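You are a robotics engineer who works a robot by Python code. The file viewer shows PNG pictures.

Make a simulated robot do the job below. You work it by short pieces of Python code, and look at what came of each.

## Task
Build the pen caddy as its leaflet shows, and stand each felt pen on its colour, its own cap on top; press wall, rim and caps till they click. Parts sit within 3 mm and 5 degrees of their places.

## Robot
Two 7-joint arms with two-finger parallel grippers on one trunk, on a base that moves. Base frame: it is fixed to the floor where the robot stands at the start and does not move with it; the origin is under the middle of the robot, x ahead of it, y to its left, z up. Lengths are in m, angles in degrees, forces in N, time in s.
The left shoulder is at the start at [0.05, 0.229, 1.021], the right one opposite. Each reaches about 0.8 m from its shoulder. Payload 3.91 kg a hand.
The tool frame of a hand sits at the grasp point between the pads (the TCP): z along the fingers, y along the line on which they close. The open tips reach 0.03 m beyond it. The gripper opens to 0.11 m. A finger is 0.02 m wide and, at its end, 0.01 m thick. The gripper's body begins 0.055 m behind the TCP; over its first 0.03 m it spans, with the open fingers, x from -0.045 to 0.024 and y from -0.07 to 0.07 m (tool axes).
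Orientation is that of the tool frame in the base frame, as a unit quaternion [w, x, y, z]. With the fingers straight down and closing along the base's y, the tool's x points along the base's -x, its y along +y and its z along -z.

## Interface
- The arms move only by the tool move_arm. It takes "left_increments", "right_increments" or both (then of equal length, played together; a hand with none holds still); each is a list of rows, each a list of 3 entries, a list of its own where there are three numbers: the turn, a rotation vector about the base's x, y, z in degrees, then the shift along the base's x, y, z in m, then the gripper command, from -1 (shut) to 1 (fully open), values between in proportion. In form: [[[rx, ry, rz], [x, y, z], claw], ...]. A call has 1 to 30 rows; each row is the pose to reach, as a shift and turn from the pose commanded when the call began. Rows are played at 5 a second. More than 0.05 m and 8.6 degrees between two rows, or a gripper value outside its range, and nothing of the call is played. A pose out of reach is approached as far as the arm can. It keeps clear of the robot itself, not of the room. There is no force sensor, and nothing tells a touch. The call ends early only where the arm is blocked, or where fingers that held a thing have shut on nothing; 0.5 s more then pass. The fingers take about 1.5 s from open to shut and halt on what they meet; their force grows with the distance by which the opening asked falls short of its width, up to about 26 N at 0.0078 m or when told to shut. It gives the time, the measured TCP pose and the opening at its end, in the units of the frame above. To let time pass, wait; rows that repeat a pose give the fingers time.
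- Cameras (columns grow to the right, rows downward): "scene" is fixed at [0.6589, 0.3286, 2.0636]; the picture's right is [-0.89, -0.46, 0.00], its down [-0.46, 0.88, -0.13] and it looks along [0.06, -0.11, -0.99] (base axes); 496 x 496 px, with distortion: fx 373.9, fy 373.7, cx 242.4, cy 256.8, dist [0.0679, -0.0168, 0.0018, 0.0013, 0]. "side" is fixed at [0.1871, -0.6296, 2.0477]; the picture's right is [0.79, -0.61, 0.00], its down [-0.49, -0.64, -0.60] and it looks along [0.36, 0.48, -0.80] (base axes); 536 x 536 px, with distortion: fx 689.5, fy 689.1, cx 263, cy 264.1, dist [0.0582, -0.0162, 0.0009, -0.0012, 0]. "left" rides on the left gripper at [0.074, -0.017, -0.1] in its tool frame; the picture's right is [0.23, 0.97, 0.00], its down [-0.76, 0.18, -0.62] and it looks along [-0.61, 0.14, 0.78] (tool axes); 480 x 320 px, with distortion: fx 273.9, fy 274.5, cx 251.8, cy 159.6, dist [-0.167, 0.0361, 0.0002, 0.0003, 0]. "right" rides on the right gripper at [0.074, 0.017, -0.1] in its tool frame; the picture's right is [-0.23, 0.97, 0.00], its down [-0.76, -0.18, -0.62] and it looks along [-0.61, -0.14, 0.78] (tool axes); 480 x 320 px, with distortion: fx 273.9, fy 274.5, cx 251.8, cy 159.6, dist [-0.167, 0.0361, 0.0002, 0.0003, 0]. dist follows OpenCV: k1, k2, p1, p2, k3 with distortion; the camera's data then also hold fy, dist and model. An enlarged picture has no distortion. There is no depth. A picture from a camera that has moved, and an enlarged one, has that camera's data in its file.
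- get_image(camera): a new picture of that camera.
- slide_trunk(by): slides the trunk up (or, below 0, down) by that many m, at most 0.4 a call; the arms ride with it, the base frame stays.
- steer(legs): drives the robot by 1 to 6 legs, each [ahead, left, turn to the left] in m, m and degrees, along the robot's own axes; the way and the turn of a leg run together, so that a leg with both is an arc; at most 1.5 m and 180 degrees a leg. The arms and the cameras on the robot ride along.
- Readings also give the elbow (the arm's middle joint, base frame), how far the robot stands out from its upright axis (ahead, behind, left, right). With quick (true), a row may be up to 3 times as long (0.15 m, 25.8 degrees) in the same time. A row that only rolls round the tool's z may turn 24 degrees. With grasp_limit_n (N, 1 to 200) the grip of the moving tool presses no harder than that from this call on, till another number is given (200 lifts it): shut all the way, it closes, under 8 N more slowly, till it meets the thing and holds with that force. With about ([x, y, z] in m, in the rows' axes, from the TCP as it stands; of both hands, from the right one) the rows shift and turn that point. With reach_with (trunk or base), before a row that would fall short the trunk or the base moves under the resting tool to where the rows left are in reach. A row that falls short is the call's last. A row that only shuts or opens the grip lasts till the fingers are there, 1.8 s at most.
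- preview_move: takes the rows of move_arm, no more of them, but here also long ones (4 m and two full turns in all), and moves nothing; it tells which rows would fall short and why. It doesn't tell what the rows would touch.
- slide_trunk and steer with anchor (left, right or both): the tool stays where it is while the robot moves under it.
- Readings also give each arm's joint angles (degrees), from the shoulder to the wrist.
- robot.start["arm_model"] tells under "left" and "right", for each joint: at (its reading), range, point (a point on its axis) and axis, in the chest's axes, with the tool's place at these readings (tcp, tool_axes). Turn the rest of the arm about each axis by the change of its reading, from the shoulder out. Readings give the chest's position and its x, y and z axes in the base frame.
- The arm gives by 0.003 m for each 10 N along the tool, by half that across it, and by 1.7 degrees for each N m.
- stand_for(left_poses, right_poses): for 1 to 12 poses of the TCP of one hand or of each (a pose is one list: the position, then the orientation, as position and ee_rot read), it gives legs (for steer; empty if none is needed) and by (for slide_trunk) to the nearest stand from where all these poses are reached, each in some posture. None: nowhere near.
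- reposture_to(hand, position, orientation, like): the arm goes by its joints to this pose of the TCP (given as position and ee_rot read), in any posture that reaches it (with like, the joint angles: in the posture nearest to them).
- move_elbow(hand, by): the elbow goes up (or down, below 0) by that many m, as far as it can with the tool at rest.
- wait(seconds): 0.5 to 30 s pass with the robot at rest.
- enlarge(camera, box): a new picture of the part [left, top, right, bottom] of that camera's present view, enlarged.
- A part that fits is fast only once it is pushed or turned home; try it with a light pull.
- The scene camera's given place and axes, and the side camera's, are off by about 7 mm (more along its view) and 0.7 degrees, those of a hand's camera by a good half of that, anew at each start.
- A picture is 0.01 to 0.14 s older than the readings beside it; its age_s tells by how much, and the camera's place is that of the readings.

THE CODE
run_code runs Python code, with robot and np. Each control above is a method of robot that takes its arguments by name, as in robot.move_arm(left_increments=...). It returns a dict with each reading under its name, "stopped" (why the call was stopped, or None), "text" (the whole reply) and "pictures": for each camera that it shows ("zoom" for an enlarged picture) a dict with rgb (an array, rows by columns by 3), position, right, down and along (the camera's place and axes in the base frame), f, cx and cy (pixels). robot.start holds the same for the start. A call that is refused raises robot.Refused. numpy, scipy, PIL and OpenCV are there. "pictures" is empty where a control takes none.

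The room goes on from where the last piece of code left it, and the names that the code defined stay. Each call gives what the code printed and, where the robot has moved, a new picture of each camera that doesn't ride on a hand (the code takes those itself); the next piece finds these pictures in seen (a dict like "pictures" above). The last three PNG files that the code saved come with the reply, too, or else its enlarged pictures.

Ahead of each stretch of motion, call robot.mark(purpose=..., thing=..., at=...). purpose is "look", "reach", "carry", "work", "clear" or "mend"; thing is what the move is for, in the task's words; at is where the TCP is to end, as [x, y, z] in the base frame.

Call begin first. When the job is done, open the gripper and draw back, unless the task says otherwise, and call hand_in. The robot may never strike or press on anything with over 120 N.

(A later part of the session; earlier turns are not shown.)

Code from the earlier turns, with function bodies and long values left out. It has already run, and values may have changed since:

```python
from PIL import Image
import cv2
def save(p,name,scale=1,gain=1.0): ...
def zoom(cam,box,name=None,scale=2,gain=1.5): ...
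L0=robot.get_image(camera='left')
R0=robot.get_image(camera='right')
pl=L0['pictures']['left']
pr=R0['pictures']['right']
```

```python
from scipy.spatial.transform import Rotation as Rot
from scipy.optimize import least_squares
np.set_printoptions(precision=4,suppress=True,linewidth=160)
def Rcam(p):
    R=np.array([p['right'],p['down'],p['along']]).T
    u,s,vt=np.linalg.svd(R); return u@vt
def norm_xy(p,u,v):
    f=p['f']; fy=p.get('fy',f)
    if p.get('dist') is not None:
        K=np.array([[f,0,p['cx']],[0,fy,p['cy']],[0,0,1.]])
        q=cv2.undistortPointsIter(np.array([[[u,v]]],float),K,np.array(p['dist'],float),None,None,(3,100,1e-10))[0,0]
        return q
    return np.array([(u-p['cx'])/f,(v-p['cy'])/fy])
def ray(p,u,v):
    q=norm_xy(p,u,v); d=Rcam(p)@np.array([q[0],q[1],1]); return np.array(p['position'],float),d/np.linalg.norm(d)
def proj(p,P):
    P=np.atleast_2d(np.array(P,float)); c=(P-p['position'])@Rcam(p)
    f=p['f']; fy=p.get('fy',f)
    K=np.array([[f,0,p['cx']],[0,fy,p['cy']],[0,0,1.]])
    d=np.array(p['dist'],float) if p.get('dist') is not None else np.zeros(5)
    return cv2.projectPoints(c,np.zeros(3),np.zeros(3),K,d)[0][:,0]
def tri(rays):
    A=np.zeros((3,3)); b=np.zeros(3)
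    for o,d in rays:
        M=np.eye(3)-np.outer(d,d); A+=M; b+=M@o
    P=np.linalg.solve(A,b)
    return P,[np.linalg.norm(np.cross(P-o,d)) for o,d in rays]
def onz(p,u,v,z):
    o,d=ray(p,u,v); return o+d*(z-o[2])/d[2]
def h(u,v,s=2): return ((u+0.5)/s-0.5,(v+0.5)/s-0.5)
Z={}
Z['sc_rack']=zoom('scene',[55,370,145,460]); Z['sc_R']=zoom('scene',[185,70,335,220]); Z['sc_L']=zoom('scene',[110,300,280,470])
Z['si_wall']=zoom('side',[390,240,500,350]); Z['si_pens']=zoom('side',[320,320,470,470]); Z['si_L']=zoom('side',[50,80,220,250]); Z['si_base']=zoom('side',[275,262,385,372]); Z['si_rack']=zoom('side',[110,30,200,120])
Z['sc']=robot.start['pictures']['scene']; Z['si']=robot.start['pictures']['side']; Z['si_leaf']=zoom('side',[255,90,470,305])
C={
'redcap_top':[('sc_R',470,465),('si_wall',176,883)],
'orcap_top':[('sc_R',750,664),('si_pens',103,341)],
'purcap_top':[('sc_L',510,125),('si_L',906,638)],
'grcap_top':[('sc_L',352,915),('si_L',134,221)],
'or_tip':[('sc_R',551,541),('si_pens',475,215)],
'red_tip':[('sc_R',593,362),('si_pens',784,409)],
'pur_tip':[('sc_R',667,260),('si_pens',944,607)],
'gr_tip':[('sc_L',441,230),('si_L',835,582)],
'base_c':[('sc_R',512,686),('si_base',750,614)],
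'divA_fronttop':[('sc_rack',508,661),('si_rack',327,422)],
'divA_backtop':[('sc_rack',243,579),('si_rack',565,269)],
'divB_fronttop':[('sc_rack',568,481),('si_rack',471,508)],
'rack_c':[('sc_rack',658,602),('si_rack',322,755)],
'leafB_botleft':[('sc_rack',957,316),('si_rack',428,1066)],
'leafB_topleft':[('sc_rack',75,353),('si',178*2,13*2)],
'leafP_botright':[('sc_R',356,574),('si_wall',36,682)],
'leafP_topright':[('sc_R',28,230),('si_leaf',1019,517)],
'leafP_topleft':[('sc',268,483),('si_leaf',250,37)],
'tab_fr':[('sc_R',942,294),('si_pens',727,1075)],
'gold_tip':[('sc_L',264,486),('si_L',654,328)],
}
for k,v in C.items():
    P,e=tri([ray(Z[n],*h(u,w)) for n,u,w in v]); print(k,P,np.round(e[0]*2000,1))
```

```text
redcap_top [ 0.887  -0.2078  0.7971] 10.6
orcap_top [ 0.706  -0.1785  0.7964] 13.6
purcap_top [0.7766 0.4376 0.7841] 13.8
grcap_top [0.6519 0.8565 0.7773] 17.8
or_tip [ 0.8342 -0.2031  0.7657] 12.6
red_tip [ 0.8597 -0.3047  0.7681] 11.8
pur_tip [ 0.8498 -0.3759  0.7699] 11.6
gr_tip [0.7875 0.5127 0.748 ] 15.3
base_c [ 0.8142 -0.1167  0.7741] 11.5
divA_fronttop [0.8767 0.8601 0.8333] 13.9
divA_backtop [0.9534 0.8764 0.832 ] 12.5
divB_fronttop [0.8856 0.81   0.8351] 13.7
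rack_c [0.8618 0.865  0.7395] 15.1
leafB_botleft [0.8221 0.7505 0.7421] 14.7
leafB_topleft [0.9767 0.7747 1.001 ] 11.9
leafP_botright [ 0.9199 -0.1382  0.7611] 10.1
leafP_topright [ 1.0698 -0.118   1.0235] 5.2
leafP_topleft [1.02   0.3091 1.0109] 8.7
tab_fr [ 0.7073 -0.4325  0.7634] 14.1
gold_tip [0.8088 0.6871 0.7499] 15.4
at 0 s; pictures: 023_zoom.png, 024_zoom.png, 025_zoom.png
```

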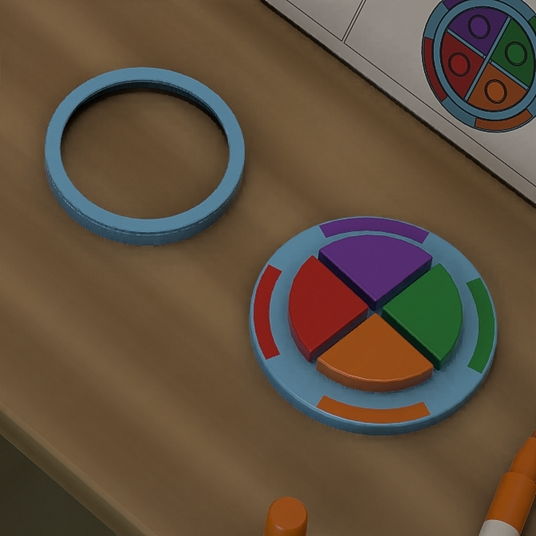

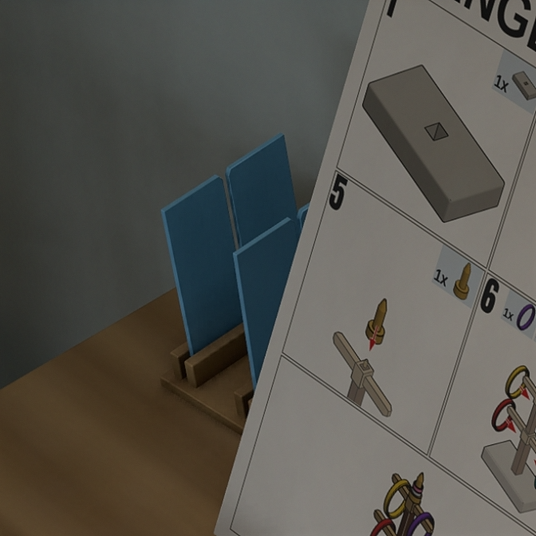

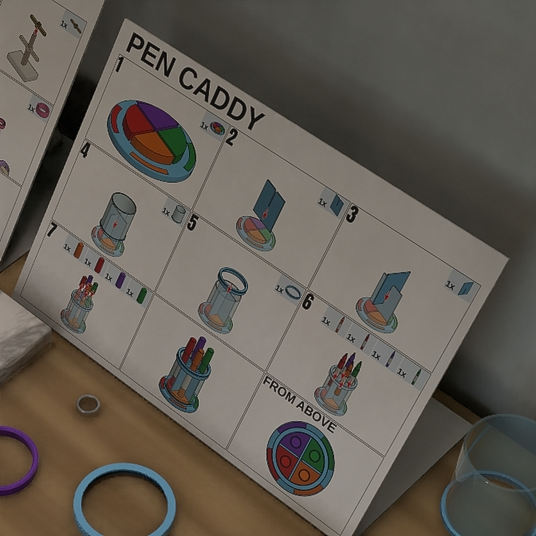

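```python
Z['si_lf']=zoom('side',[115,260,205,350],'a.png',gain=3)
Z['si_rf']=zoom('side',[210,430,300,520],'b.png',gain=3)
Z['sc_rf']=zoom('scene',[400,115,483,198],'c.png',gain=3)
```

```text
at 0 s; pictures: a.png, b.png, c.png
```

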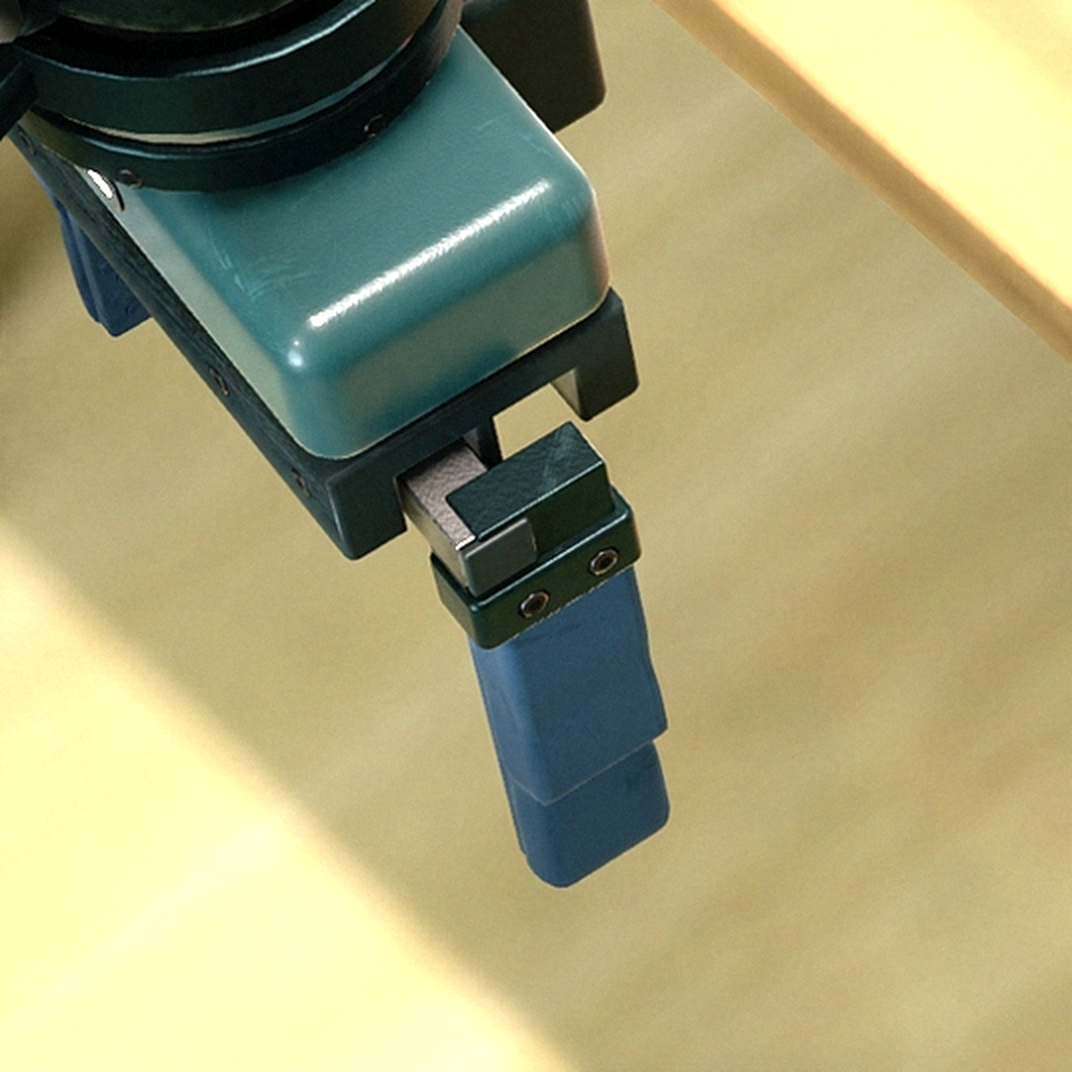

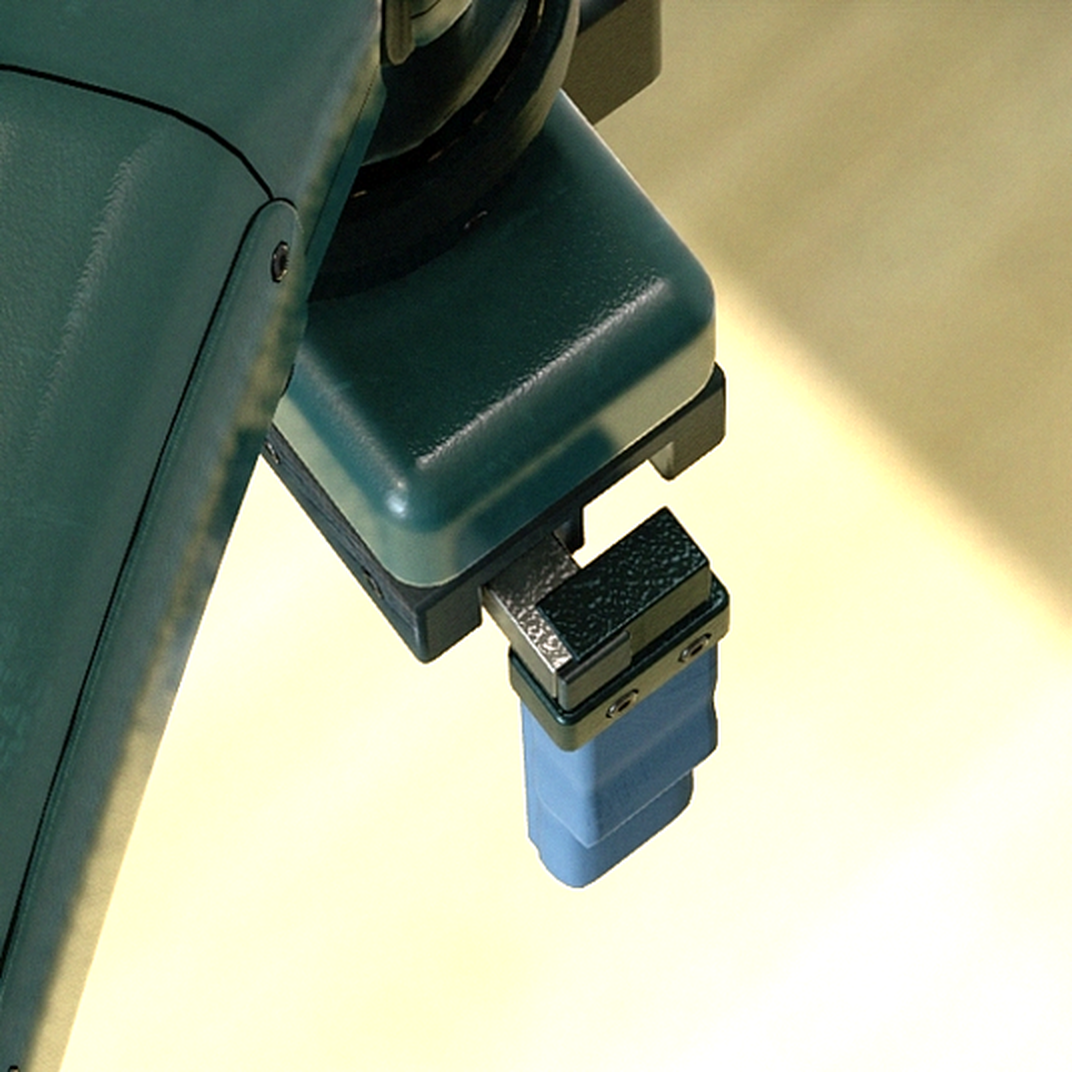

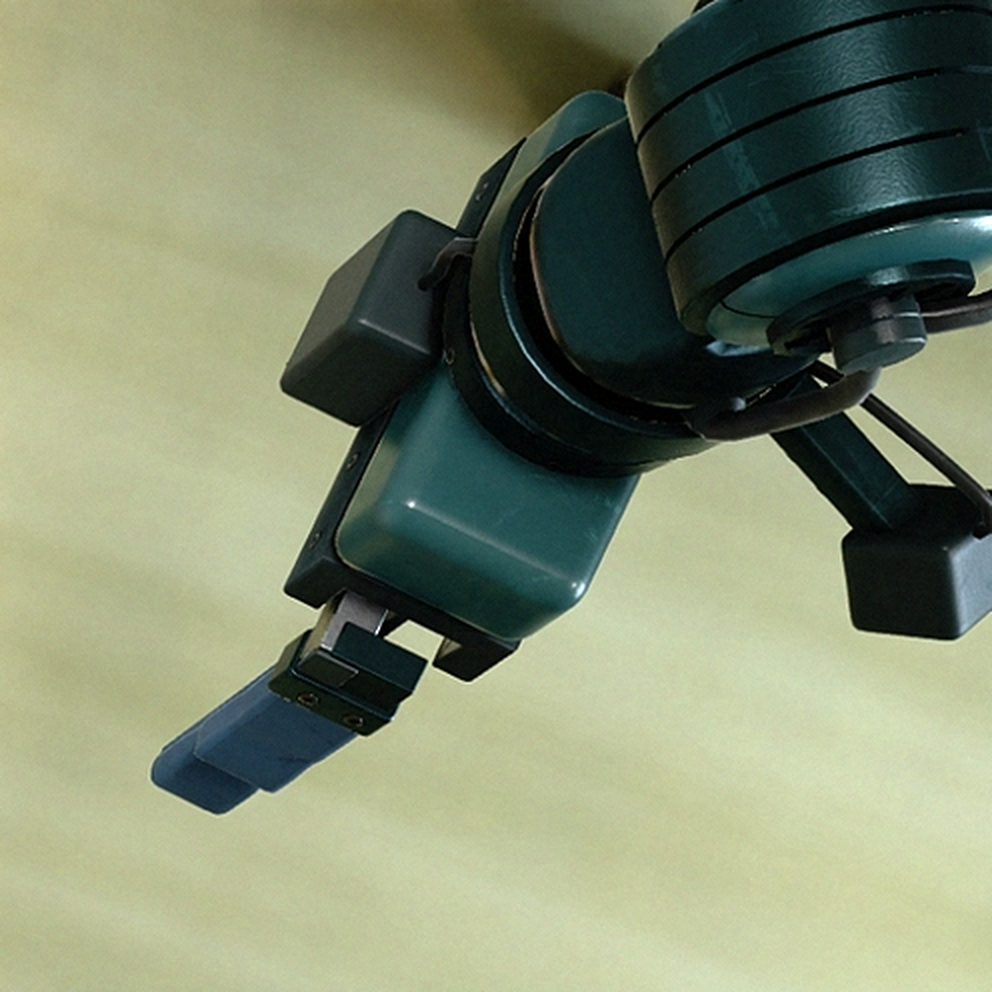

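```python
Z['l0_a']=zoom('left',[100,130,260,237],'a.png',gain=1.4)
Z['l0_b']=zoom('left',[280,100,480,233],'b.png',gain=1.4)
Z['r0_a']=zoom('right',[200,120,380,240],'c.png',gain=1.4)
for k in ['l0_a','l0_b','r0_a']: print({kk:v for kk,v in Z[k].items() if kk!='rgb'},Z[k]['rgb'].shape)
print(L0.keys())
```

```text
{'position': array([0.3427, 0.0012, 1.1846]), 'right': array([-0.2283,  0.9736, -0.0008]), 'down': array([0.7605, 0.1788, 0.6243]), 'along': array([ 0.608 ,  0.1419, -0.7812]), 'f': 767.8, 'cx': 456.5, 'cy': 87.7, 'age_s': 0.029} (320, 480, 3)
{'position': array([0.3427, 0.0012, 1.1846]), 'right': array([-0.2283,  0.9736, -0.0008]), 'down': array([0.7605, 0.1788, 0.6243]), 'along': array([ 0.608 ,  0.1419, -0.7812]), 'f': 560.7, 'cx': -57.9, 'cy': 143.5, 'age_s': 0.029} (320, 480, 3)
{'position': array([ 0.311 , -0.2702,  1.121 ]), 'right': array([0.2285, 0.9735, 0.0012]), 'down': array([ 0.7609, -0.1795,  0.6236]), 'along': array([ 0.6073, -0.1416, -0.7818]), 'f': 696.3, 'cx': 135.3, 'cy': 104.6, 'age_s': 0.048} (320, 480, 3)
dict_keys(['stopped', 'text', 'taken', 'pictures'])
at 0 s; pictures: a.png, b.png, c.png
```

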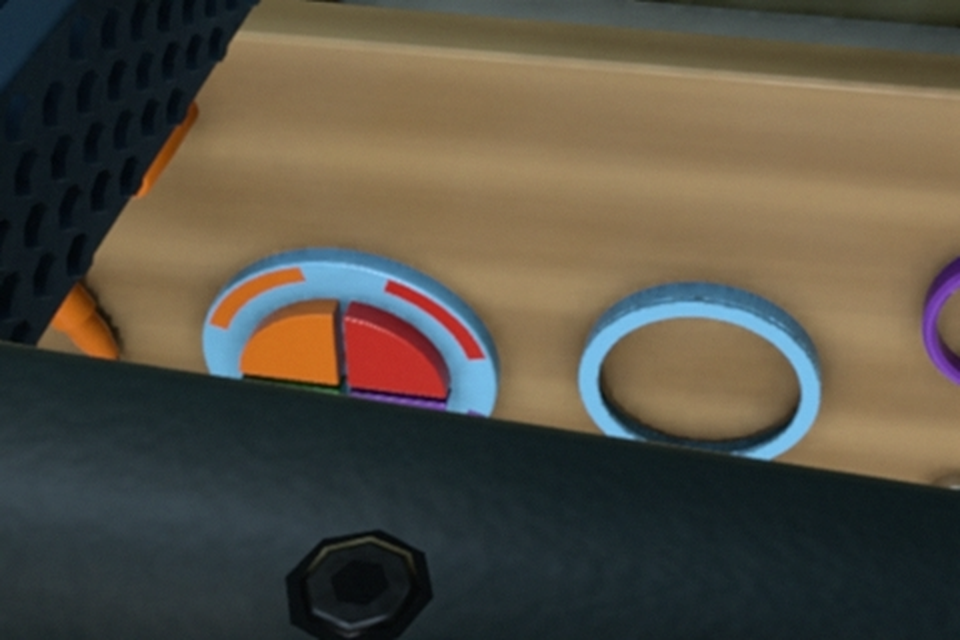

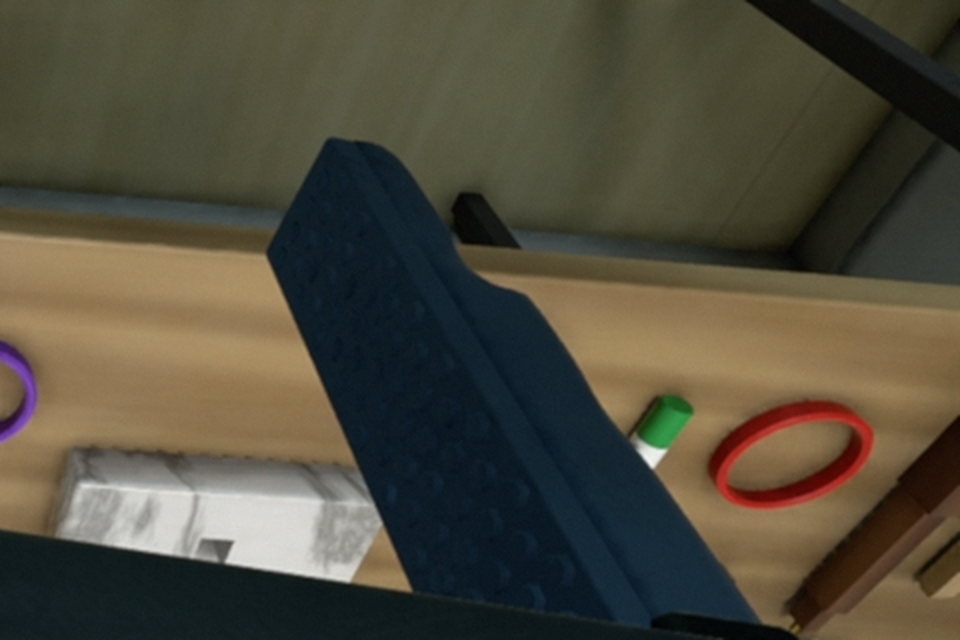

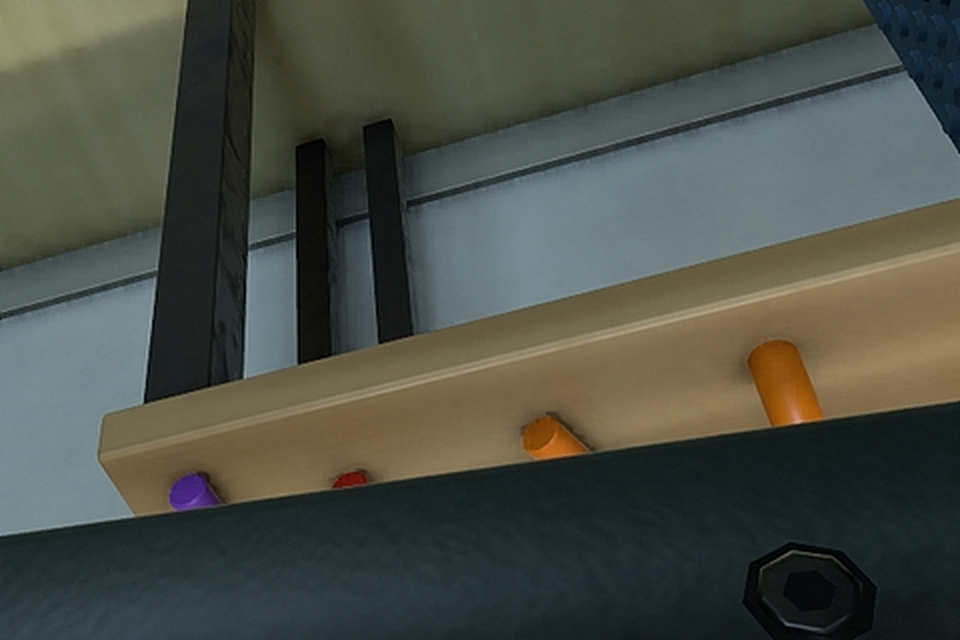

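```python
Z['sc_base']=zoom('scene',[228,128,310,210],'a.png',gain=1.8)
Z['si_base2']=zoom('side',[322,295,412,385],'b.png',gain=1.6)
Z['sc_lf']=zoom('scene',[350,205,432,287],'c.png',gain=3)
```

```text
at 0 s; pictures: a.png, b.png, c.png
```

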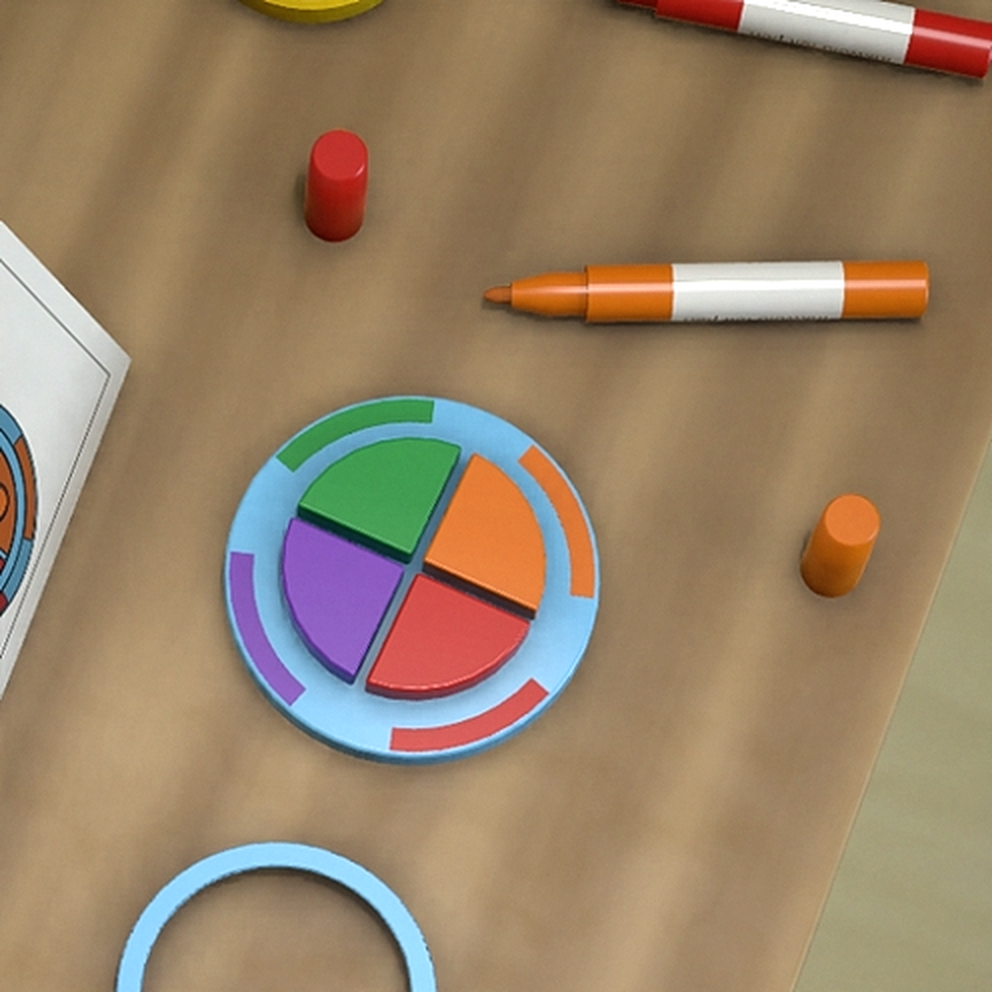

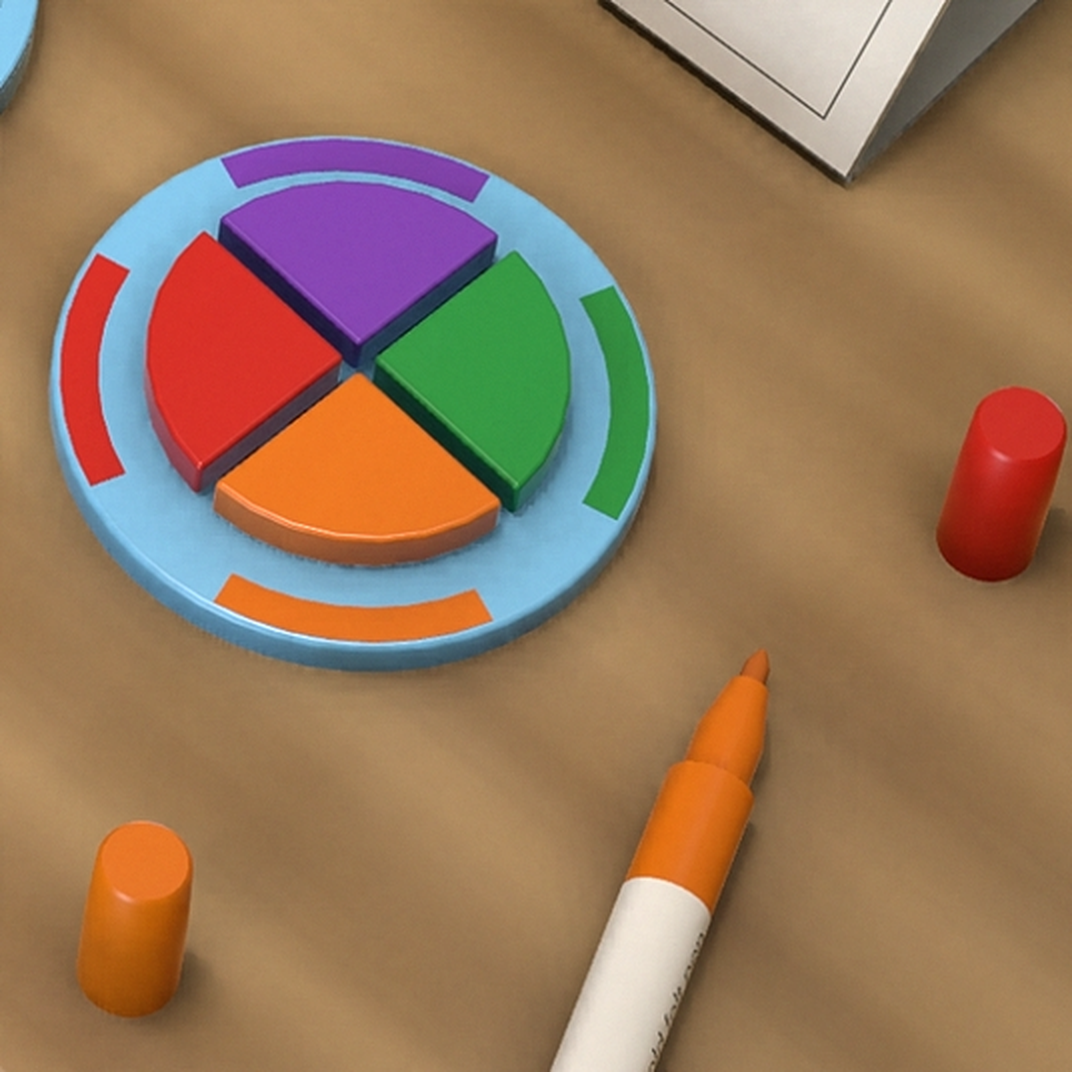

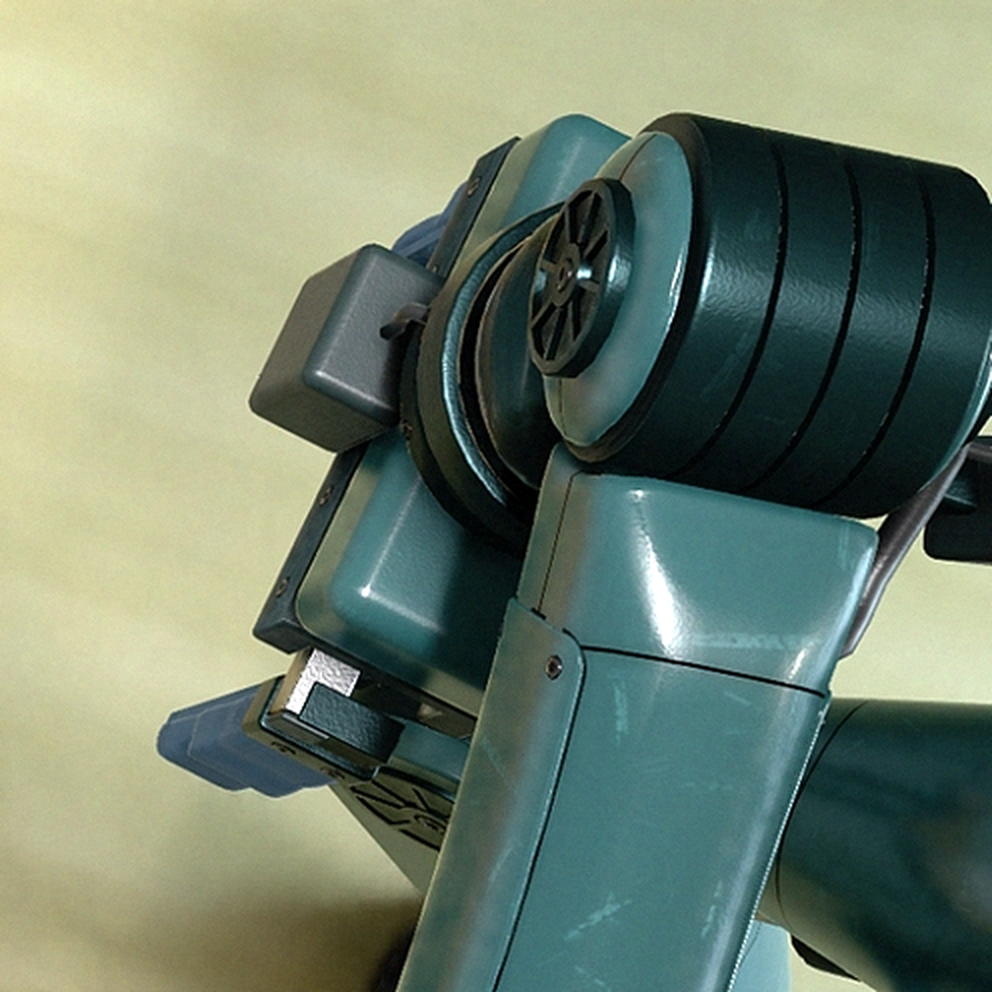

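```python
Z['l0']=pl; Z['r0']=pr
Z['l0_t1']=zoom('left',[100,65,200,132]); Z['l0_t2']=zoom('left',[305,105,405,172])
Z['r0_t1']=zoom('right',[110,105,210,172]); Z['r0_t2']=zoom('right',[315,65,415,132])
def tile(names,fn,gain=2,s=2,cols=2):
    ims=[np.array(Image.fromarray(np.clip(Z[n]['rgb']*float(gain),0,255).astype(np.uint8)).resize((Z[n]['rgb'].shape[1]*s,Z[n]['rgb'].shape[0]*s),Image.LANCZOS)) for n in names]
    Image.fromarray(np.vstack(ims)).save(fn)
tile(['l0_t1','l0_t2'],'a.png'); tile(['r0_t1','r0_t2'],'b.png')
```

```text
at 0 s; pictures: a.png, b.png
```

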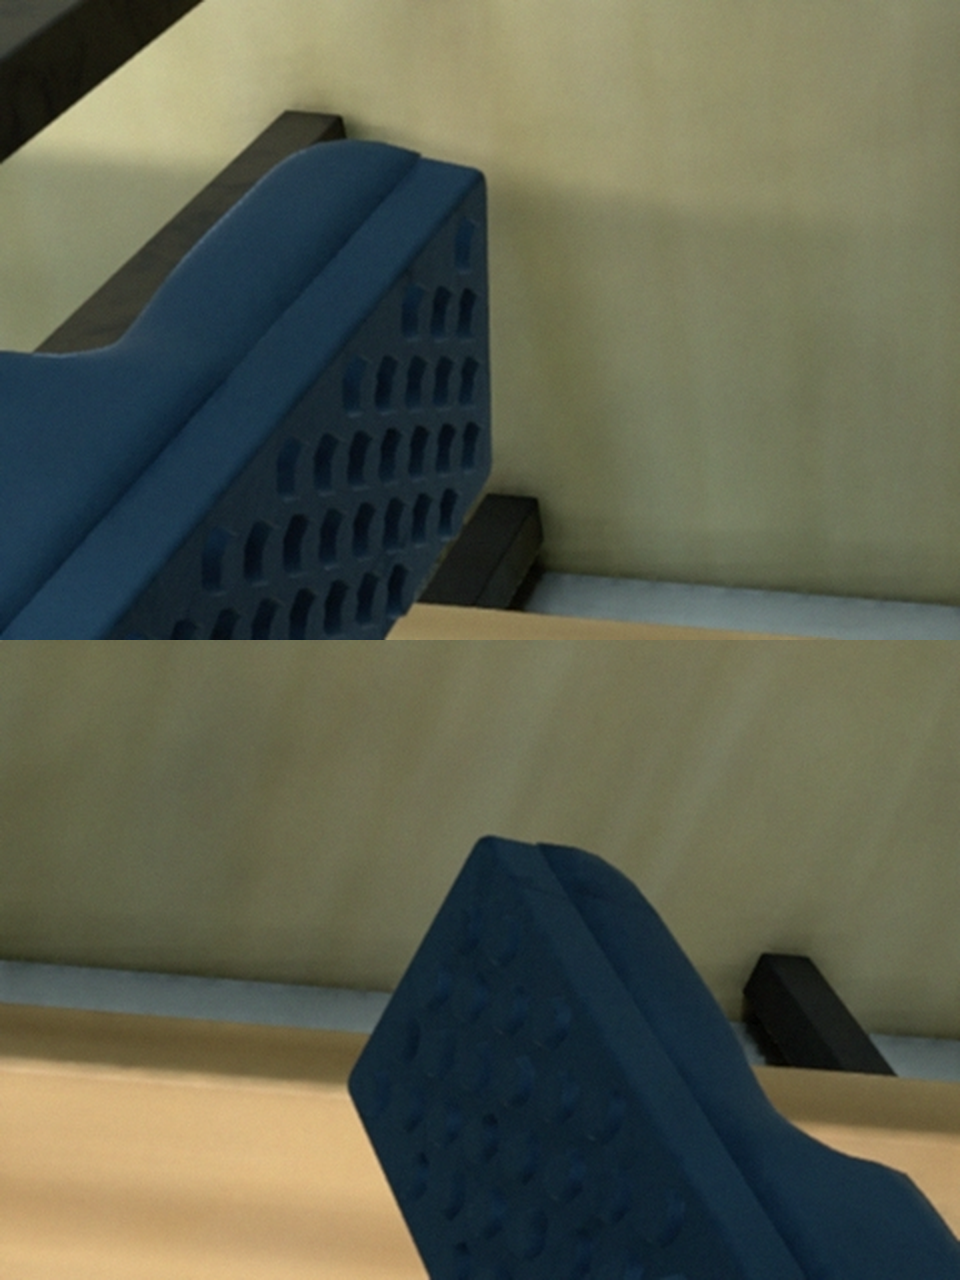

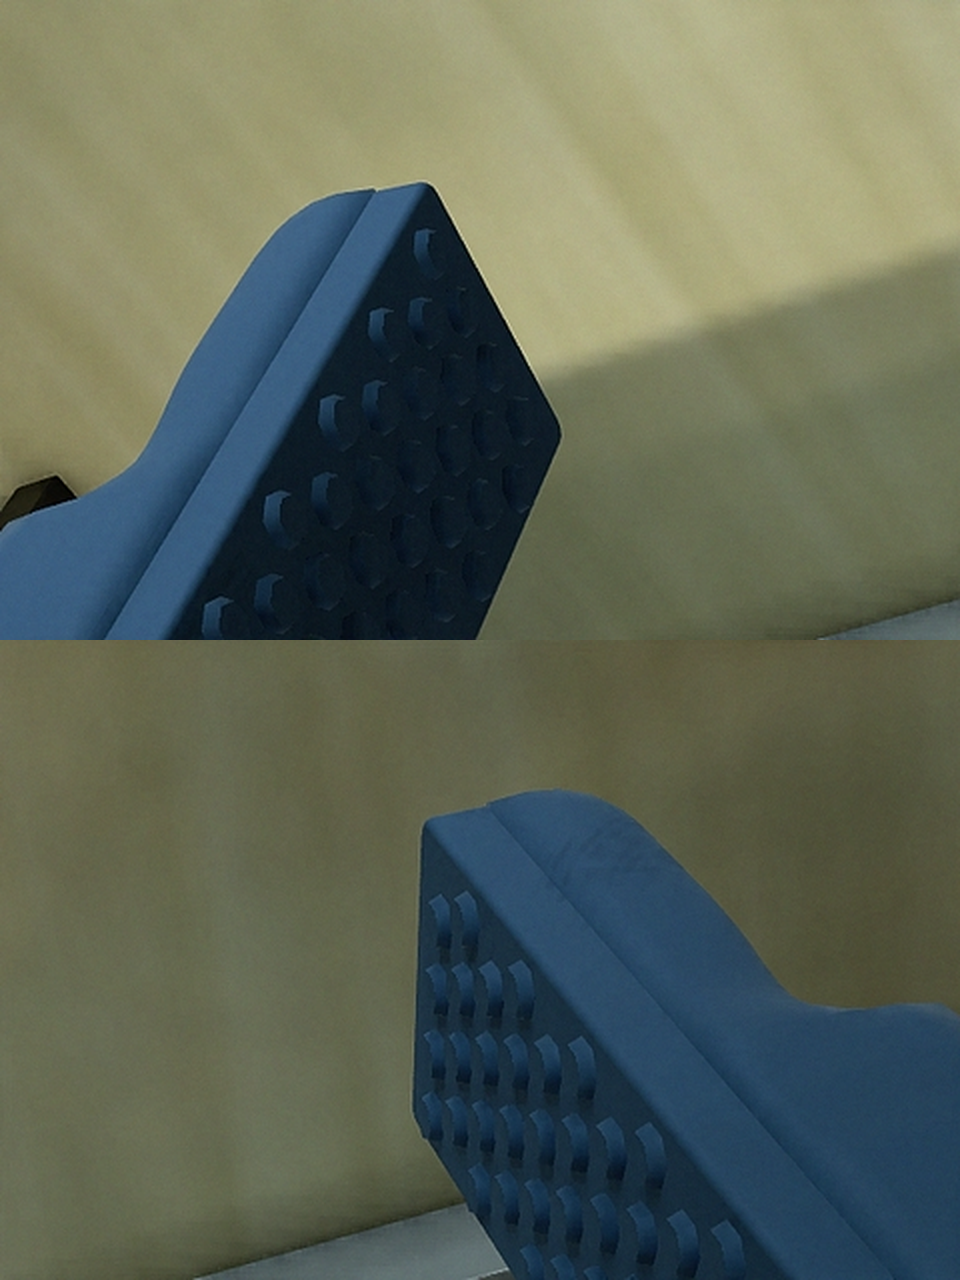

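```python
AM=robot.start['arm_model']
def ortho(M):
    u,s,vt=np.linalg.svd(M); return u@vt
CT={}
for hnd,p in (('left',pl),('right',pr)):
    Rt=ortho(np.array(AM[hnd]['tool_axes']).T); t=np.array(AM[hnd]['tcp'])+[0,0,1.021]
    CT[hnd]=(Rt.T@Rcam(p),Rt.T@(p['position']-t)); print(CT[hnd])
def mkct(sg):
    al=np.array([-0.6077,-sg*0.1418,0.7815]); al/=np.linalg.norm(al)
    ri=np.cross(al,[0,0,1.]); ri/=np.linalg.norm(ri); dn=np.cross(al,ri)
    return np.array([ri,dn,al]).T,np.array([0.074,sg*0.0171,-0.1005])
CT={'left':mkct(-1),'right':mkct(1)}; print(CT)
def tool_from_cam(p,hnd):
    Rc,tc=CT[hnd]; R=Rcam(p)@Rc.T; return R,np.array(p['position'])-R@tc
ST={0:{'left':tool_from_cam(pl,'left')+(0.11,),'right':tool_from_cam(pr,'right')+(0.11,)}}
for k,p in Z.items():
    p['st']=0; p['cam']={'sc':'scene','si':'side','l0':'left','r0':'right'}[k[:2]]
OBS=[]  # (pic, point, u, v, sigma(px at 1x))
def ob(pic,pt,u,v,s=2,sig=0.6): OBS.append((pic,pt,*h(u,v,s),sig))
for k,v in C.items():
    if k in('base_c','redcap_top','orcap_top','or_tip'): continue
    for n,u,w in v: ob(n,k,u,w,sig=2.5 if k.startswith(('leaf','tab')) else 0.8)
for k,a,b in [('redcap_top',(340,155),(1019,423)),('orcap_top',(852,520),(146,860)),('or_tip',(484,296),(764,651)),
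 ('g_o1',(275,458),(613,286)),('g_i1',(293,472),(581,298)),('g_o2',(434,401),(616,520)),('g_i2',(432,423),(583,503)),
 ('o_o1',(534,447),(493,620)),('o_i1',(518,463),(477,590)),('o_o2',(593,597),(216,601)),('o_i2',(570,595),(233,574)),
 ('r_o1',(549,695),(91,486)),('r_i1',(532,679),(124,474)),('r_o2',(389,750),(98,254)),('r_i2',(392,728),(130,270)),
 ('p_o1',(291,705),(220,159)),('p_i1',(305,688),(237,187)),('p_o2',(231,551),(490,176)),('p_i2',(254,554),(473,203))]:
    ob('sc_base',k,*a); ob('si_base2',k,*b)
for k,a in [('o_o1',(210,322)),('o_i1',(226,329)),('o_o2',(299,267)),('o_i2',(305,280)),('r_o1',(389,279)),('r_i1',(384,291)),('r_o2',(485,358)),('r_i2',(468,360))]: ob('l0_a',k,*a)
# tool points: (hand, kind, sx, sy)
for pic,hnd,kind,sx,sy,u,v in [
 ('si_lf','left','fs',1,-1,534,604),('si_lf','left','fs',-1,-1,603,562),('si_rf','right','fs',1,-1,622,704),('si_rf','right','fs',-1,-1,695,648),
 ('sc_rf','right','fs',-1,1,307,699),('sc_rf','right','fs',1,1,353,720),('sc_lf','left','fs',-1,1,285,748),('sc_lf','left','fs',1,1,334,773),
 ('sc_rf','right','bf',-1,-1,481,188),('sc_rf','right','bn',-1,1,353,461),('sc_rf','right','bf',-1,1,315,541),
 ('sc_lf','left','bf',-1,-1,473,185),('sc_lf','left','bn',-1,1,325,495),('sc_lf','left','bf',-1,1,283,588),
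 ('si_lf','left','bf',1,-1,302,484),('si_lf','left','bn',1,-1,221,381),('si_rf','right','bf',1,-1,372,583),('si_rf','right','bn',1,-1,272,452),
 ('l0','left','bf',1,-1,114,423),('l0','left','bn',1,-1,312,461),('l0','left','bn',1,1,765,518),('l0','left','bf',1,1,898,527),
 ('r0','right','bf',1,-1,130,523),('r0','right','bn',1,-1,261,516),('r0','right','bn',1,1,708,466),('r0','right','bf',1,1,904,429),
 ('l0_t1','left','tip',1,-1,486,169),('l0_t1','left','tip',-1,-1,492,472),('l0_t2','left','tip',1,1,483,833-640),('l0_t2','left','tip',-1,1,347,1083-640),
 ('r0_t1','right','tip',1,-1,431,180),('r0_t1','right','tip',-1,-1,563,435),('r0_t2','right','tip',1,1,423,820-640),('r0_t2','right','tip',-1,1,412,1116-640)]:
    ob(pic,(hnd,kind,sx,sy),u,v,sig=1.5 if kind=='tip' else 0.7)
TP0={'fs':np.array([0.006,0.015,-0.05]),'bf':np.array([0.024,0.04,-0.06]),'bn':np.array([0.024,0.02,-0.06]),'tip':np.array([0.01,0.0,0.03])}
TPS={'fs':np.ones(3)*0.02,'bf':np.ones(3)*0.02,'bn':np.ones(3)*0.02,'tip':np.array([0.001,0.001,0.0007])}
SAMEZ=[['redcap_top','orcap_top','purcap_top','grcap_top'],['or_tip','red_tip','pur_tip','gr_tip'],['divA_fronttop','divA_backtop','divB_fronttop'],
 [c+'_'+a for c in 'gorp' for a in('o1','o2','i1','i2')]]
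CAL={c:np.zeros(6) for c in('scene','side','left','right')}; TP={k:v.copy() for k,v in TP0.items()}; PT={}; DS={}
def toolpose(st,hnd):
    R,t,w=ST[st][hnd]; d=DS.get((st,hnd))
    if d is None: return R,t,w
    return Rot.from_rotvec(d[:3]).as_matrix()@R,t+d[3:],w
def cal(p):
    c=p['cam']; d=CAL[c]
    if c in CT:
        Rt,tt,_=toolpose(p['st'],c); R=Rt@CT[c][0]; o=tt+Rt@CT[c][1]
    else: R=Rcam(p); o=np.array(p['position'])
    R2=R@Rot.from_rotvec(d[:3]).as_matrix(); o2=o+R@d[3:]
    q=dict(p); q.update(position=o2,right=R2[:,0],down=R2[:,1],along=R2[:,2],R=R2); return q
def toolpt(pt,st):
    hnd,kind,sx,sy=pt; R,t,w=toolpose(st,hnd); a=TP[kind]
    return t+R@np.array([sx*a[0],sy*(a[1]+(w/2 if kind in('fs','tip') else 0)),a[2]])
def BA(verbose=True,sp=0.0004,sr=0.001):
    names=sorted({o[1] for o in OBS if isinstance(o[1],str)})
    for n in names:
        if n not in PT: PT[n]=tri([ray(cal(Z[o[0]]),o[2],o[3]) for o in OBS if o[1]==n])[0]
    sts=sorted({(Z[o[0]]['st'],Z[o[0]]['cam']) for o in OBS if Z[o[0]]['cam'] in CT}|{(Z[o[0]]['st'],o[1][0]) for o in OBS if not isinstance(o[1],str)})
    for s in sts: DS.setdefault(s,np.zeros(6))
    blocks=[(CAL,c) for c in CAL]+[(TP,k) for k in TP]+[(PT,n) for n in names]+[(DS,s) for s in sts]
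    x0=np.concatenate([D[k] for D,k in blocks])
    nxy=[norm_xy(Z[o[0]],o[2],o[3]) for o in OBS]
    def setx(x):
        i=0
        for D,k in blocks:
            n=len(D[k]); D[k]=x[i:i+n].copy(); i+=n
    def res(x):
        setx(x); cc={}; r=[]
        for o,q in zip(OBS,nxy):
            p=Z[o[0]]; key=(p['cam'],p['st'] if p['cam'] in CT else 0)
            if key not in cc: cc[key]=cal(p)
            c=cc[key]; P=PT[o[1]] if isinstance(o[1],str) else toolpt(o[1],p['st'])
            v=(P-c['position'])@c['R']; r.append((v[:2]/v[2]-q)*p['f']/o[4])
        for c in CAL:
            s=0.6 if c in CT else 1
            r.append(CAL[c]/np.array([0.009]*3+[0.005,0.005,0.009])/s)
        for k in TP: r.append((TP[k]-TP0[k])/TPS[k])
        for s in sts: r.append(DS[s]/np.array([sr]*3+[sp]*3))
        for g in SAMEZ:
            z=np.array([PT[n][2] for n in g]); r.append((z-z.mean())/0.0002)
        return np.concatenate(r)
    s=least_squares(res,x0,x_scale=0.001,loss='soft_l1',f_scale=2,max_nfev=15); r=res(s.x)
    cov=np.linalg.inv(s.jac.T@s.jac); sd=np.sqrt(np.diag(cov)); i=0; SD={}
    for D,k in blocks: SD[k]=sd[i:i+len(D[k])]; i+=len(D[k])
    if verbose:
        print('rms',np.sqrt(np.mean(r[:2*len(OBS)]**2)))
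        for c in CAL: print(c,np.degrees(CAL[c][:3]),CAL[c][3:]*1000)
        print(TP)
        for j,o in enumerate(OBS):
            if np.linalg.norm(r[2*j:2*j+2])>2.5: print('  out',o[:2],r[2*j:2*j+2]*o[4])
    return SD
SD=BA()
for n in PT: print(n,PT[n],SD[n]*1000)
print(DS)
```

```text
(array([[ 0.2267, -0.761 , -0.6078],
       [ 0.974 ,  0.1773,  0.1413],
       [ 0.0002, -0.624 ,  0.7814]]), array([ 0.0737, -0.0167, -0.1008]))
(array([[-0.2284, -0.7611, -0.6071],
       [ 0.9736, -0.1793, -0.1415],
       [-0.0012, -0.6233,  0.7819]]), array([ 0.0742,  0.0171, -0.1005]))
{'left': (array([[ 0.2272, -0.761 , -0.6077],
       [ 0.9738,  0.1776,  0.1418],
       [-0.    , -0.624 ,  0.7814]]), array([ 0.074 , -0.0171, -0.1005])), 'right': (array([[-0.2272, -0.761 , -0.6077],
       [ 0.9738, -0.1776, -0.1418],
       [ 0.    , -0.624 ,  0.7814]]), array([ 0.074 ,  0.0171, -0.1005]))}
rms 3.3447624488178174
scene [ 0.111  -0.1019 -0.0072] [-1.4974 -2.5918  1.2358]
side [-0.0354 -0.1192  0.0828] [-3.4695  0.2068 -2.1605]
left [-0.0205 -0.0343 -0.0067] [-1.3088 -0.3268  3.4432]
right [-0.0087 -0.0166 -0.0078] [-1.8738 -0.4964  3.1634]
{'fs': array([ 0.0056,  0.0175, -0.0499]), 'bf': array([ 0.0223,  0.0468, -0.0637]), 'bn': array([ 0.0218,  0.0258, -0.0631]), 'tip': array([0.0099, 0.002 , 0.0313])}
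  out ('sc_L', 'grcap_top') [-1.3485 -1.9202]
  out ('si_L', 'grcap_top') [-1.8969 -0.8048]
  out ('si_rack', 'divB_fronttop') [0.1156 2.0409]
  out ('sc_base', 'redcap_top') [1.7281 2.5041]
  out ('si_base2', 'redcap_top') [ 1.8452 -0.0187]
  out ('si_base2', 'g_o1') [ 1.6913 -0.1491]
  out ('si_base2', 'g_i1') [1.6063 0.1362]
  out ('si_base2', 'g_o2') [1.6117 0.1436]
  out ('si_base2', 'p_o1') [ 1.6478 -0.3505]
  out ('si_base2', 'p_i1') [ 1.8236 -0.5298]
  out ('sc_base', 'p_o2') [1.0678 1.0587]
  out ('si_base2', 'p_o2') [ 1.7534 -0.1452]
  out ('si_base2', 'p_i2') [ 1.7635 -0.273 ]
  out ('si_lf', ('left', 'fs', 1, -1)) [-4.8837  0.3909]
  out ('si_lf', ('left', 'fs', -1, -1)) [-3.6912 -0.1979]
  out ('si_rf', ('right', 'fs', 1, -1)) [-8.8435  5.2941]
  out ('si_rf', ('right', 'fs', -1, -1)) [-8.0389  4.9773]
  out ('sc_rf', ('right', 'fs', -1, 1)) [-1.5708 -2.8327]
  out ('sc_rf', ('right', 'fs', 1, 1)) [-1.9271 -2.35  ]
  out ('sc_lf', ('left', 'fs', -1, 1)) [-1.4616 -9.9617]
  out ('sc_lf', ('left', 'fs', 1, 1)) [-1.1323 -9.9593]
  out ('sc_rf', ('right', 'bf', -1, -1)) [-1.111   1.5837]
  out ('sc_rf', ('right', 'bn', -1, 1)) [-1.5671  1.6353]
  out ('sc_rf', ('right', 'bf', -1, 1)) [-1.864   0.0667]
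  out ('sc_lf', ('left', 'bf', -1, -1)) [ 1.239  -6.9928]
  out ('sc_lf', ('left', 'bn', -1, 1)) [ 1.6576 -6.2146]
  out ('sc_lf', ('left', 'bf', -1, 1)) [ 0.3925 -8.3562]
  out ('si_rf', ('right', 'bf', 1, -1)) [-5.8762  2.8337]
  out ('si_rf', ('right', 'bn', 1, -1)) [-5.6526 -0.5458]
  out ('l0', ('left', 'bf', 1, -1)) [10.8222  2.4385]
  out ('l0', ('left', 'bn', 1, -1)) [6.6491 0.7544]
  out ('l0', ('left', 'bn', 1, 1)) [-4.092  -0.6734]
  out ('l0', ('left', 'bf', 1, 1)) [-6.5162 -0.0637]
  out ('r0', ('right', 'bf', 1, -1)) [7.9627 3.3951]
  out ('r0', ('right', 'bn', 1, -1)) [8.4795 1.2035]
  out ('r0', ('right', 'bn', 1, 1)) [ 2.1732 -1.4937]
  out ('r0_t1', ('right', 'tip', 1, -1)) [-2.6162  7.4977]
  out ('r0_t1', ('right', 'tip', -1, -1)) [-0.8461  5.6768]
divA_backtop [0.9531 0.8764 0.8326] [4.2716 5.8596 5.541 ]
divA_fronttop [0.8765 0.8602 0.8334] [3.8613 5.676  5.4534]
divB_fronttop [0.8855 0.8102 0.8344] [3.7766 5.3269 5.4049]
g_i1 [ 0.8602 -0.1278  0.7639] [2.2611 1.4975 2.2527]
g_i2 [ 0.8304 -0.1603  0.7643] [2.151  1.442  2.2605]
g_o1 [ 0.8668 -0.1293  0.7637] [2.2922 1.509  2.2479]
g_o2 [ 0.8328 -0.1666  0.7643] [2.167  1.4511 2.2634]
gold_tip [0.8088 0.6871 0.7499] [3.3148 4.5165 5.0584]
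gr_tip [0.7875 0.5126 0.7492] [2.8668 3.4473 4.2176]
grcap_top [0.6519 0.8563 0.778 ] [3.1652 5.7337 5.6094]
leafB_botleft [0.8221 0.7505 0.7421] [3.6509 5.2201 5.8545]
leafB_topleft [0.9766 0.7747 1.001 ] [ 5.3657  6.8716 11.7928]
leafP_botright [ 0.9199 -0.1381  0.7611] [3.3346 2.2157 4.4456]
leafP_topleft [1.02   0.3091 1.0109] [6.6103 6.744  8.0274]
leafP_topright [ 1.0698 -0.118   1.0235] [3.8448 2.6233 4.0614]
o_i1 [ 0.8028 -0.1615  0.7637] [2.0462 1.3901 2.2422]
o_i2 [ 0.7704 -0.1322  0.7635] [1.9369 1.3417 2.2414]
o_o1 [ 0.8008 -0.1678  0.7636] [2.0434 1.3889 2.2423]
o_o2 [ 0.7642 -0.1346  0.7636] [1.9169 1.3337 2.2409]
or_tip [ 0.8346 -0.2027  0.7653] [2.1567 1.4567 2.2697]
orcap_top [ 0.7057 -0.1786  0.7972] [1.7219 1.2305 2.093 ]
p_i1 [ 0.8265 -0.0706  0.7635] [2.1494 1.4772 2.2521]
p_i2 [ 0.8587 -0.1001  0.7636] [2.2642 1.5092 2.2491]
p_o1 [ 0.8279 -0.0641  0.7635] [2.1503 1.4811 2.2517]
p_o2 [ 0.8652 -0.0976  0.7637] [2.2864 1.5231 2.2499]
pur_tip [ 0.8498 -0.3757  0.7695] [2.3937 1.7273 2.5845]
purcap_top [0.7766 0.4376 0.7849] [2.6111 2.9842 3.7039]
r_i1 [ 0.7688 -0.1041  0.7634] [1.937  1.3498 2.2468]
r_i2 [ 0.7986 -0.0717  0.7633] [2.0403 1.4091 2.255 ]
r_o1 [ 0.7623 -0.1023  0.7633] [1.9176 1.3417 2.2474]
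r_o2 [ 0.7963 -0.0654  0.7631] [2.037  1.4108 2.2656]
rack_c [0.8617 0.8651 0.7395] [3.9352 5.8234 5.9662]
red_tip [ 0.8597 -0.3045  0.7677] [2.3651 1.6406 2.5456]
redcap_top [ 0.8861 -0.2075  0.798 ] [2.3265 1.5873 2.3644]
tab_fr [ 0.7074 -0.4325  0.7634] [2.6523 2.0057 4.5042]
{(0, 'left'): array([-0.0001, -0.0002,  0.0001,  0.0011, -0.0013, -0.0013]), (0, 'right'): array([ 0.    ,  0.0001,  0.0003,  0.0017, -0.0011,  0.0009])}
at 0 s; pictures: none, as the robot has not moved
```

```python
class S_: pass
def least_squares_gn(res,x0,it=6,**k):
    x=x0.copy()
    for i in range(it):
        r=res(x); J=np.array([(res(x+1e-6*e)-r)/1e-6 for e in np.eye(len(x))]).T
        w=np.ones(len(r))
        for j in range(8):
            dx=np.linalg.lstsq(J*w[:,None],-r*w,rcond=None)[0]
            rr=r+J@dx; w=(1+(rr/2)**2)**-0.25
        x=x+dx
        if np.abs(dx).max()<2e-5: break
    s=S_(); s.x=x; s.jac=J*w[:,None]; return s
import scipy.optimize as so
least_squares=least_squares_gn
import time; t=time.time()
SD=BA(); print(time.time()-t)
for n in PT: print(n,PT[n],SD[n]*1000)
print(DS)
```

```text
rms 0.44451403385935756
scene [0.0811 0.1488 0.0571] [ 0.344  -6.5679 17.6917]
side [-0.0668 -0.1566  0.5429] [-5.1209 -0.4604 -6.2111]
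left [ 0.2057 -0.5883  0.1186] [0.2442 0.726  4.787 ]
right [-0.2229 -0.2454 -0.544 ] [-1.0856 -0.1375  3.8982]
{'fs': array([ 0.0055,  0.0162, -0.0484]), 'bf': array([ 0.0235,  0.0462, -0.0646]), 'bn': array([ 0.0234,  0.0254, -0.0645]), 'tip': array([0.0098, 0.0011, 0.0299])}
0.4130680561065674
divA_backtop [0.9396 0.8474 0.8595] [2.3707 2.8324 2.0844]
divA_fronttop [0.8655 0.833  0.8595] [2.1751 2.7718 2.0764]
divB_fronttop [0.8746 0.7854 0.8596] [2.1299 2.6107 2.072 ]
g_i1 [ 0.8531 -0.1293  0.7682] [1.1888 0.7835 1.2375]
g_i2 [ 0.8236 -0.1615  0.7681] [1.1248 0.7546 1.2351]
g_o1 [ 0.8597 -0.1309  0.7681] [1.2007 0.7891 1.2381]
g_o2 [ 0.826  -0.1677  0.7681] [1.1279 0.7571 1.2354]
gold_tip [0.8    0.6683 0.7725] [1.9679 2.4659 2.4118]
gr_tip [0.7793 0.499  0.768 ] [1.6654 1.8103 1.3495]
grcap_top [0.6469 0.8338 0.8007] [1.8412 2.6845 1.2416]
leafB_botleft [0.8127 0.7293 0.7663] [2.2925 3.1108 3.3299]
leafB_topleft [0.962 0.749 1.024] [ 4.0512  5.2267 10.8146]
leafP_botright [ 0.9121 -0.1394  0.7649] [2.4425 1.6538 3.8966]
leafP_topleft [1.0097 0.2999 1.0228] [5.9265 6.1895 7.5255]
leafP_topright [ 1.0619 -0.1197  1.0254] [2.6838 1.8322 3.4913]
o_i1 [ 0.7961 -0.1629  0.7681] [1.076  0.7286 1.2324]
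o_i2 [ 0.764  -0.1336  0.7681] [1.0256 0.7022 1.2278]
o_o1 [ 0.7942 -0.1691  0.7681] [1.0717 0.7277 1.2322]
o_o2 [ 0.7579 -0.1359  0.7681] [1.0142 0.6973 1.2269]
or_tip [ 0.828  -0.2036  0.7681] [1.1326 0.7667 1.327 ]
orcap_top [ 0.7001 -0.1791  0.8006] [0.8859 0.6367 1.2126]
p_i1 [ 0.8197 -0.0723  0.7682] [1.1489 0.7759 1.2356]
p_i2 [ 0.8517 -0.1018  0.7681] [1.1957 0.7891 1.2376]
p_o1 [ 0.8212 -0.0658  0.7682] [1.1542 0.7802 1.236 ]
p_o2 [ 0.8582 -0.0994  0.7682] [1.2087 0.7958 1.2383]
pur_tip [ 0.8439 -0.376   0.7681] [1.235  0.9546 1.346 ]
purcap_top [0.7692 0.4269 0.8007] [1.5402 1.6034 1.2387]
r_i1 [ 0.7625 -0.1057  0.7681] [1.0318 0.7068 1.2282]
r_i2 [ 0.792  -0.0737  0.7681] [1.096  0.7417 1.2327]
r_o1 [ 0.7561 -0.1039  0.7681] [1.0214 0.7024 1.2274]
r_o2 [ 0.7897 -0.0674  0.7681] [1.0945 0.743  1.2325]
rack_c [0.851  0.8388 0.7666] [2.2304 2.9192 2.3692]
red_tip [ 0.8534 -0.3049  0.7681] [1.2462 0.9124 1.3458]
redcap_top [ 0.8794 -0.2088  0.8007] [1.2018 0.7955 1.2264]
tab_fr [ 0.7021 -0.4323  0.761 ] [2.0005 1.4371 4.0212]
{(0, 'left'): array([-0.0001,  0.0002,  0.0002,  0.    ,  0.0001, -0.    ]), (0, 'right'): array([-0.0002, -0.0001,  0.    ,  0.    , -0.0001,  0.    ])}
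at 0 s; pictures: none, as the robot has not moved
```

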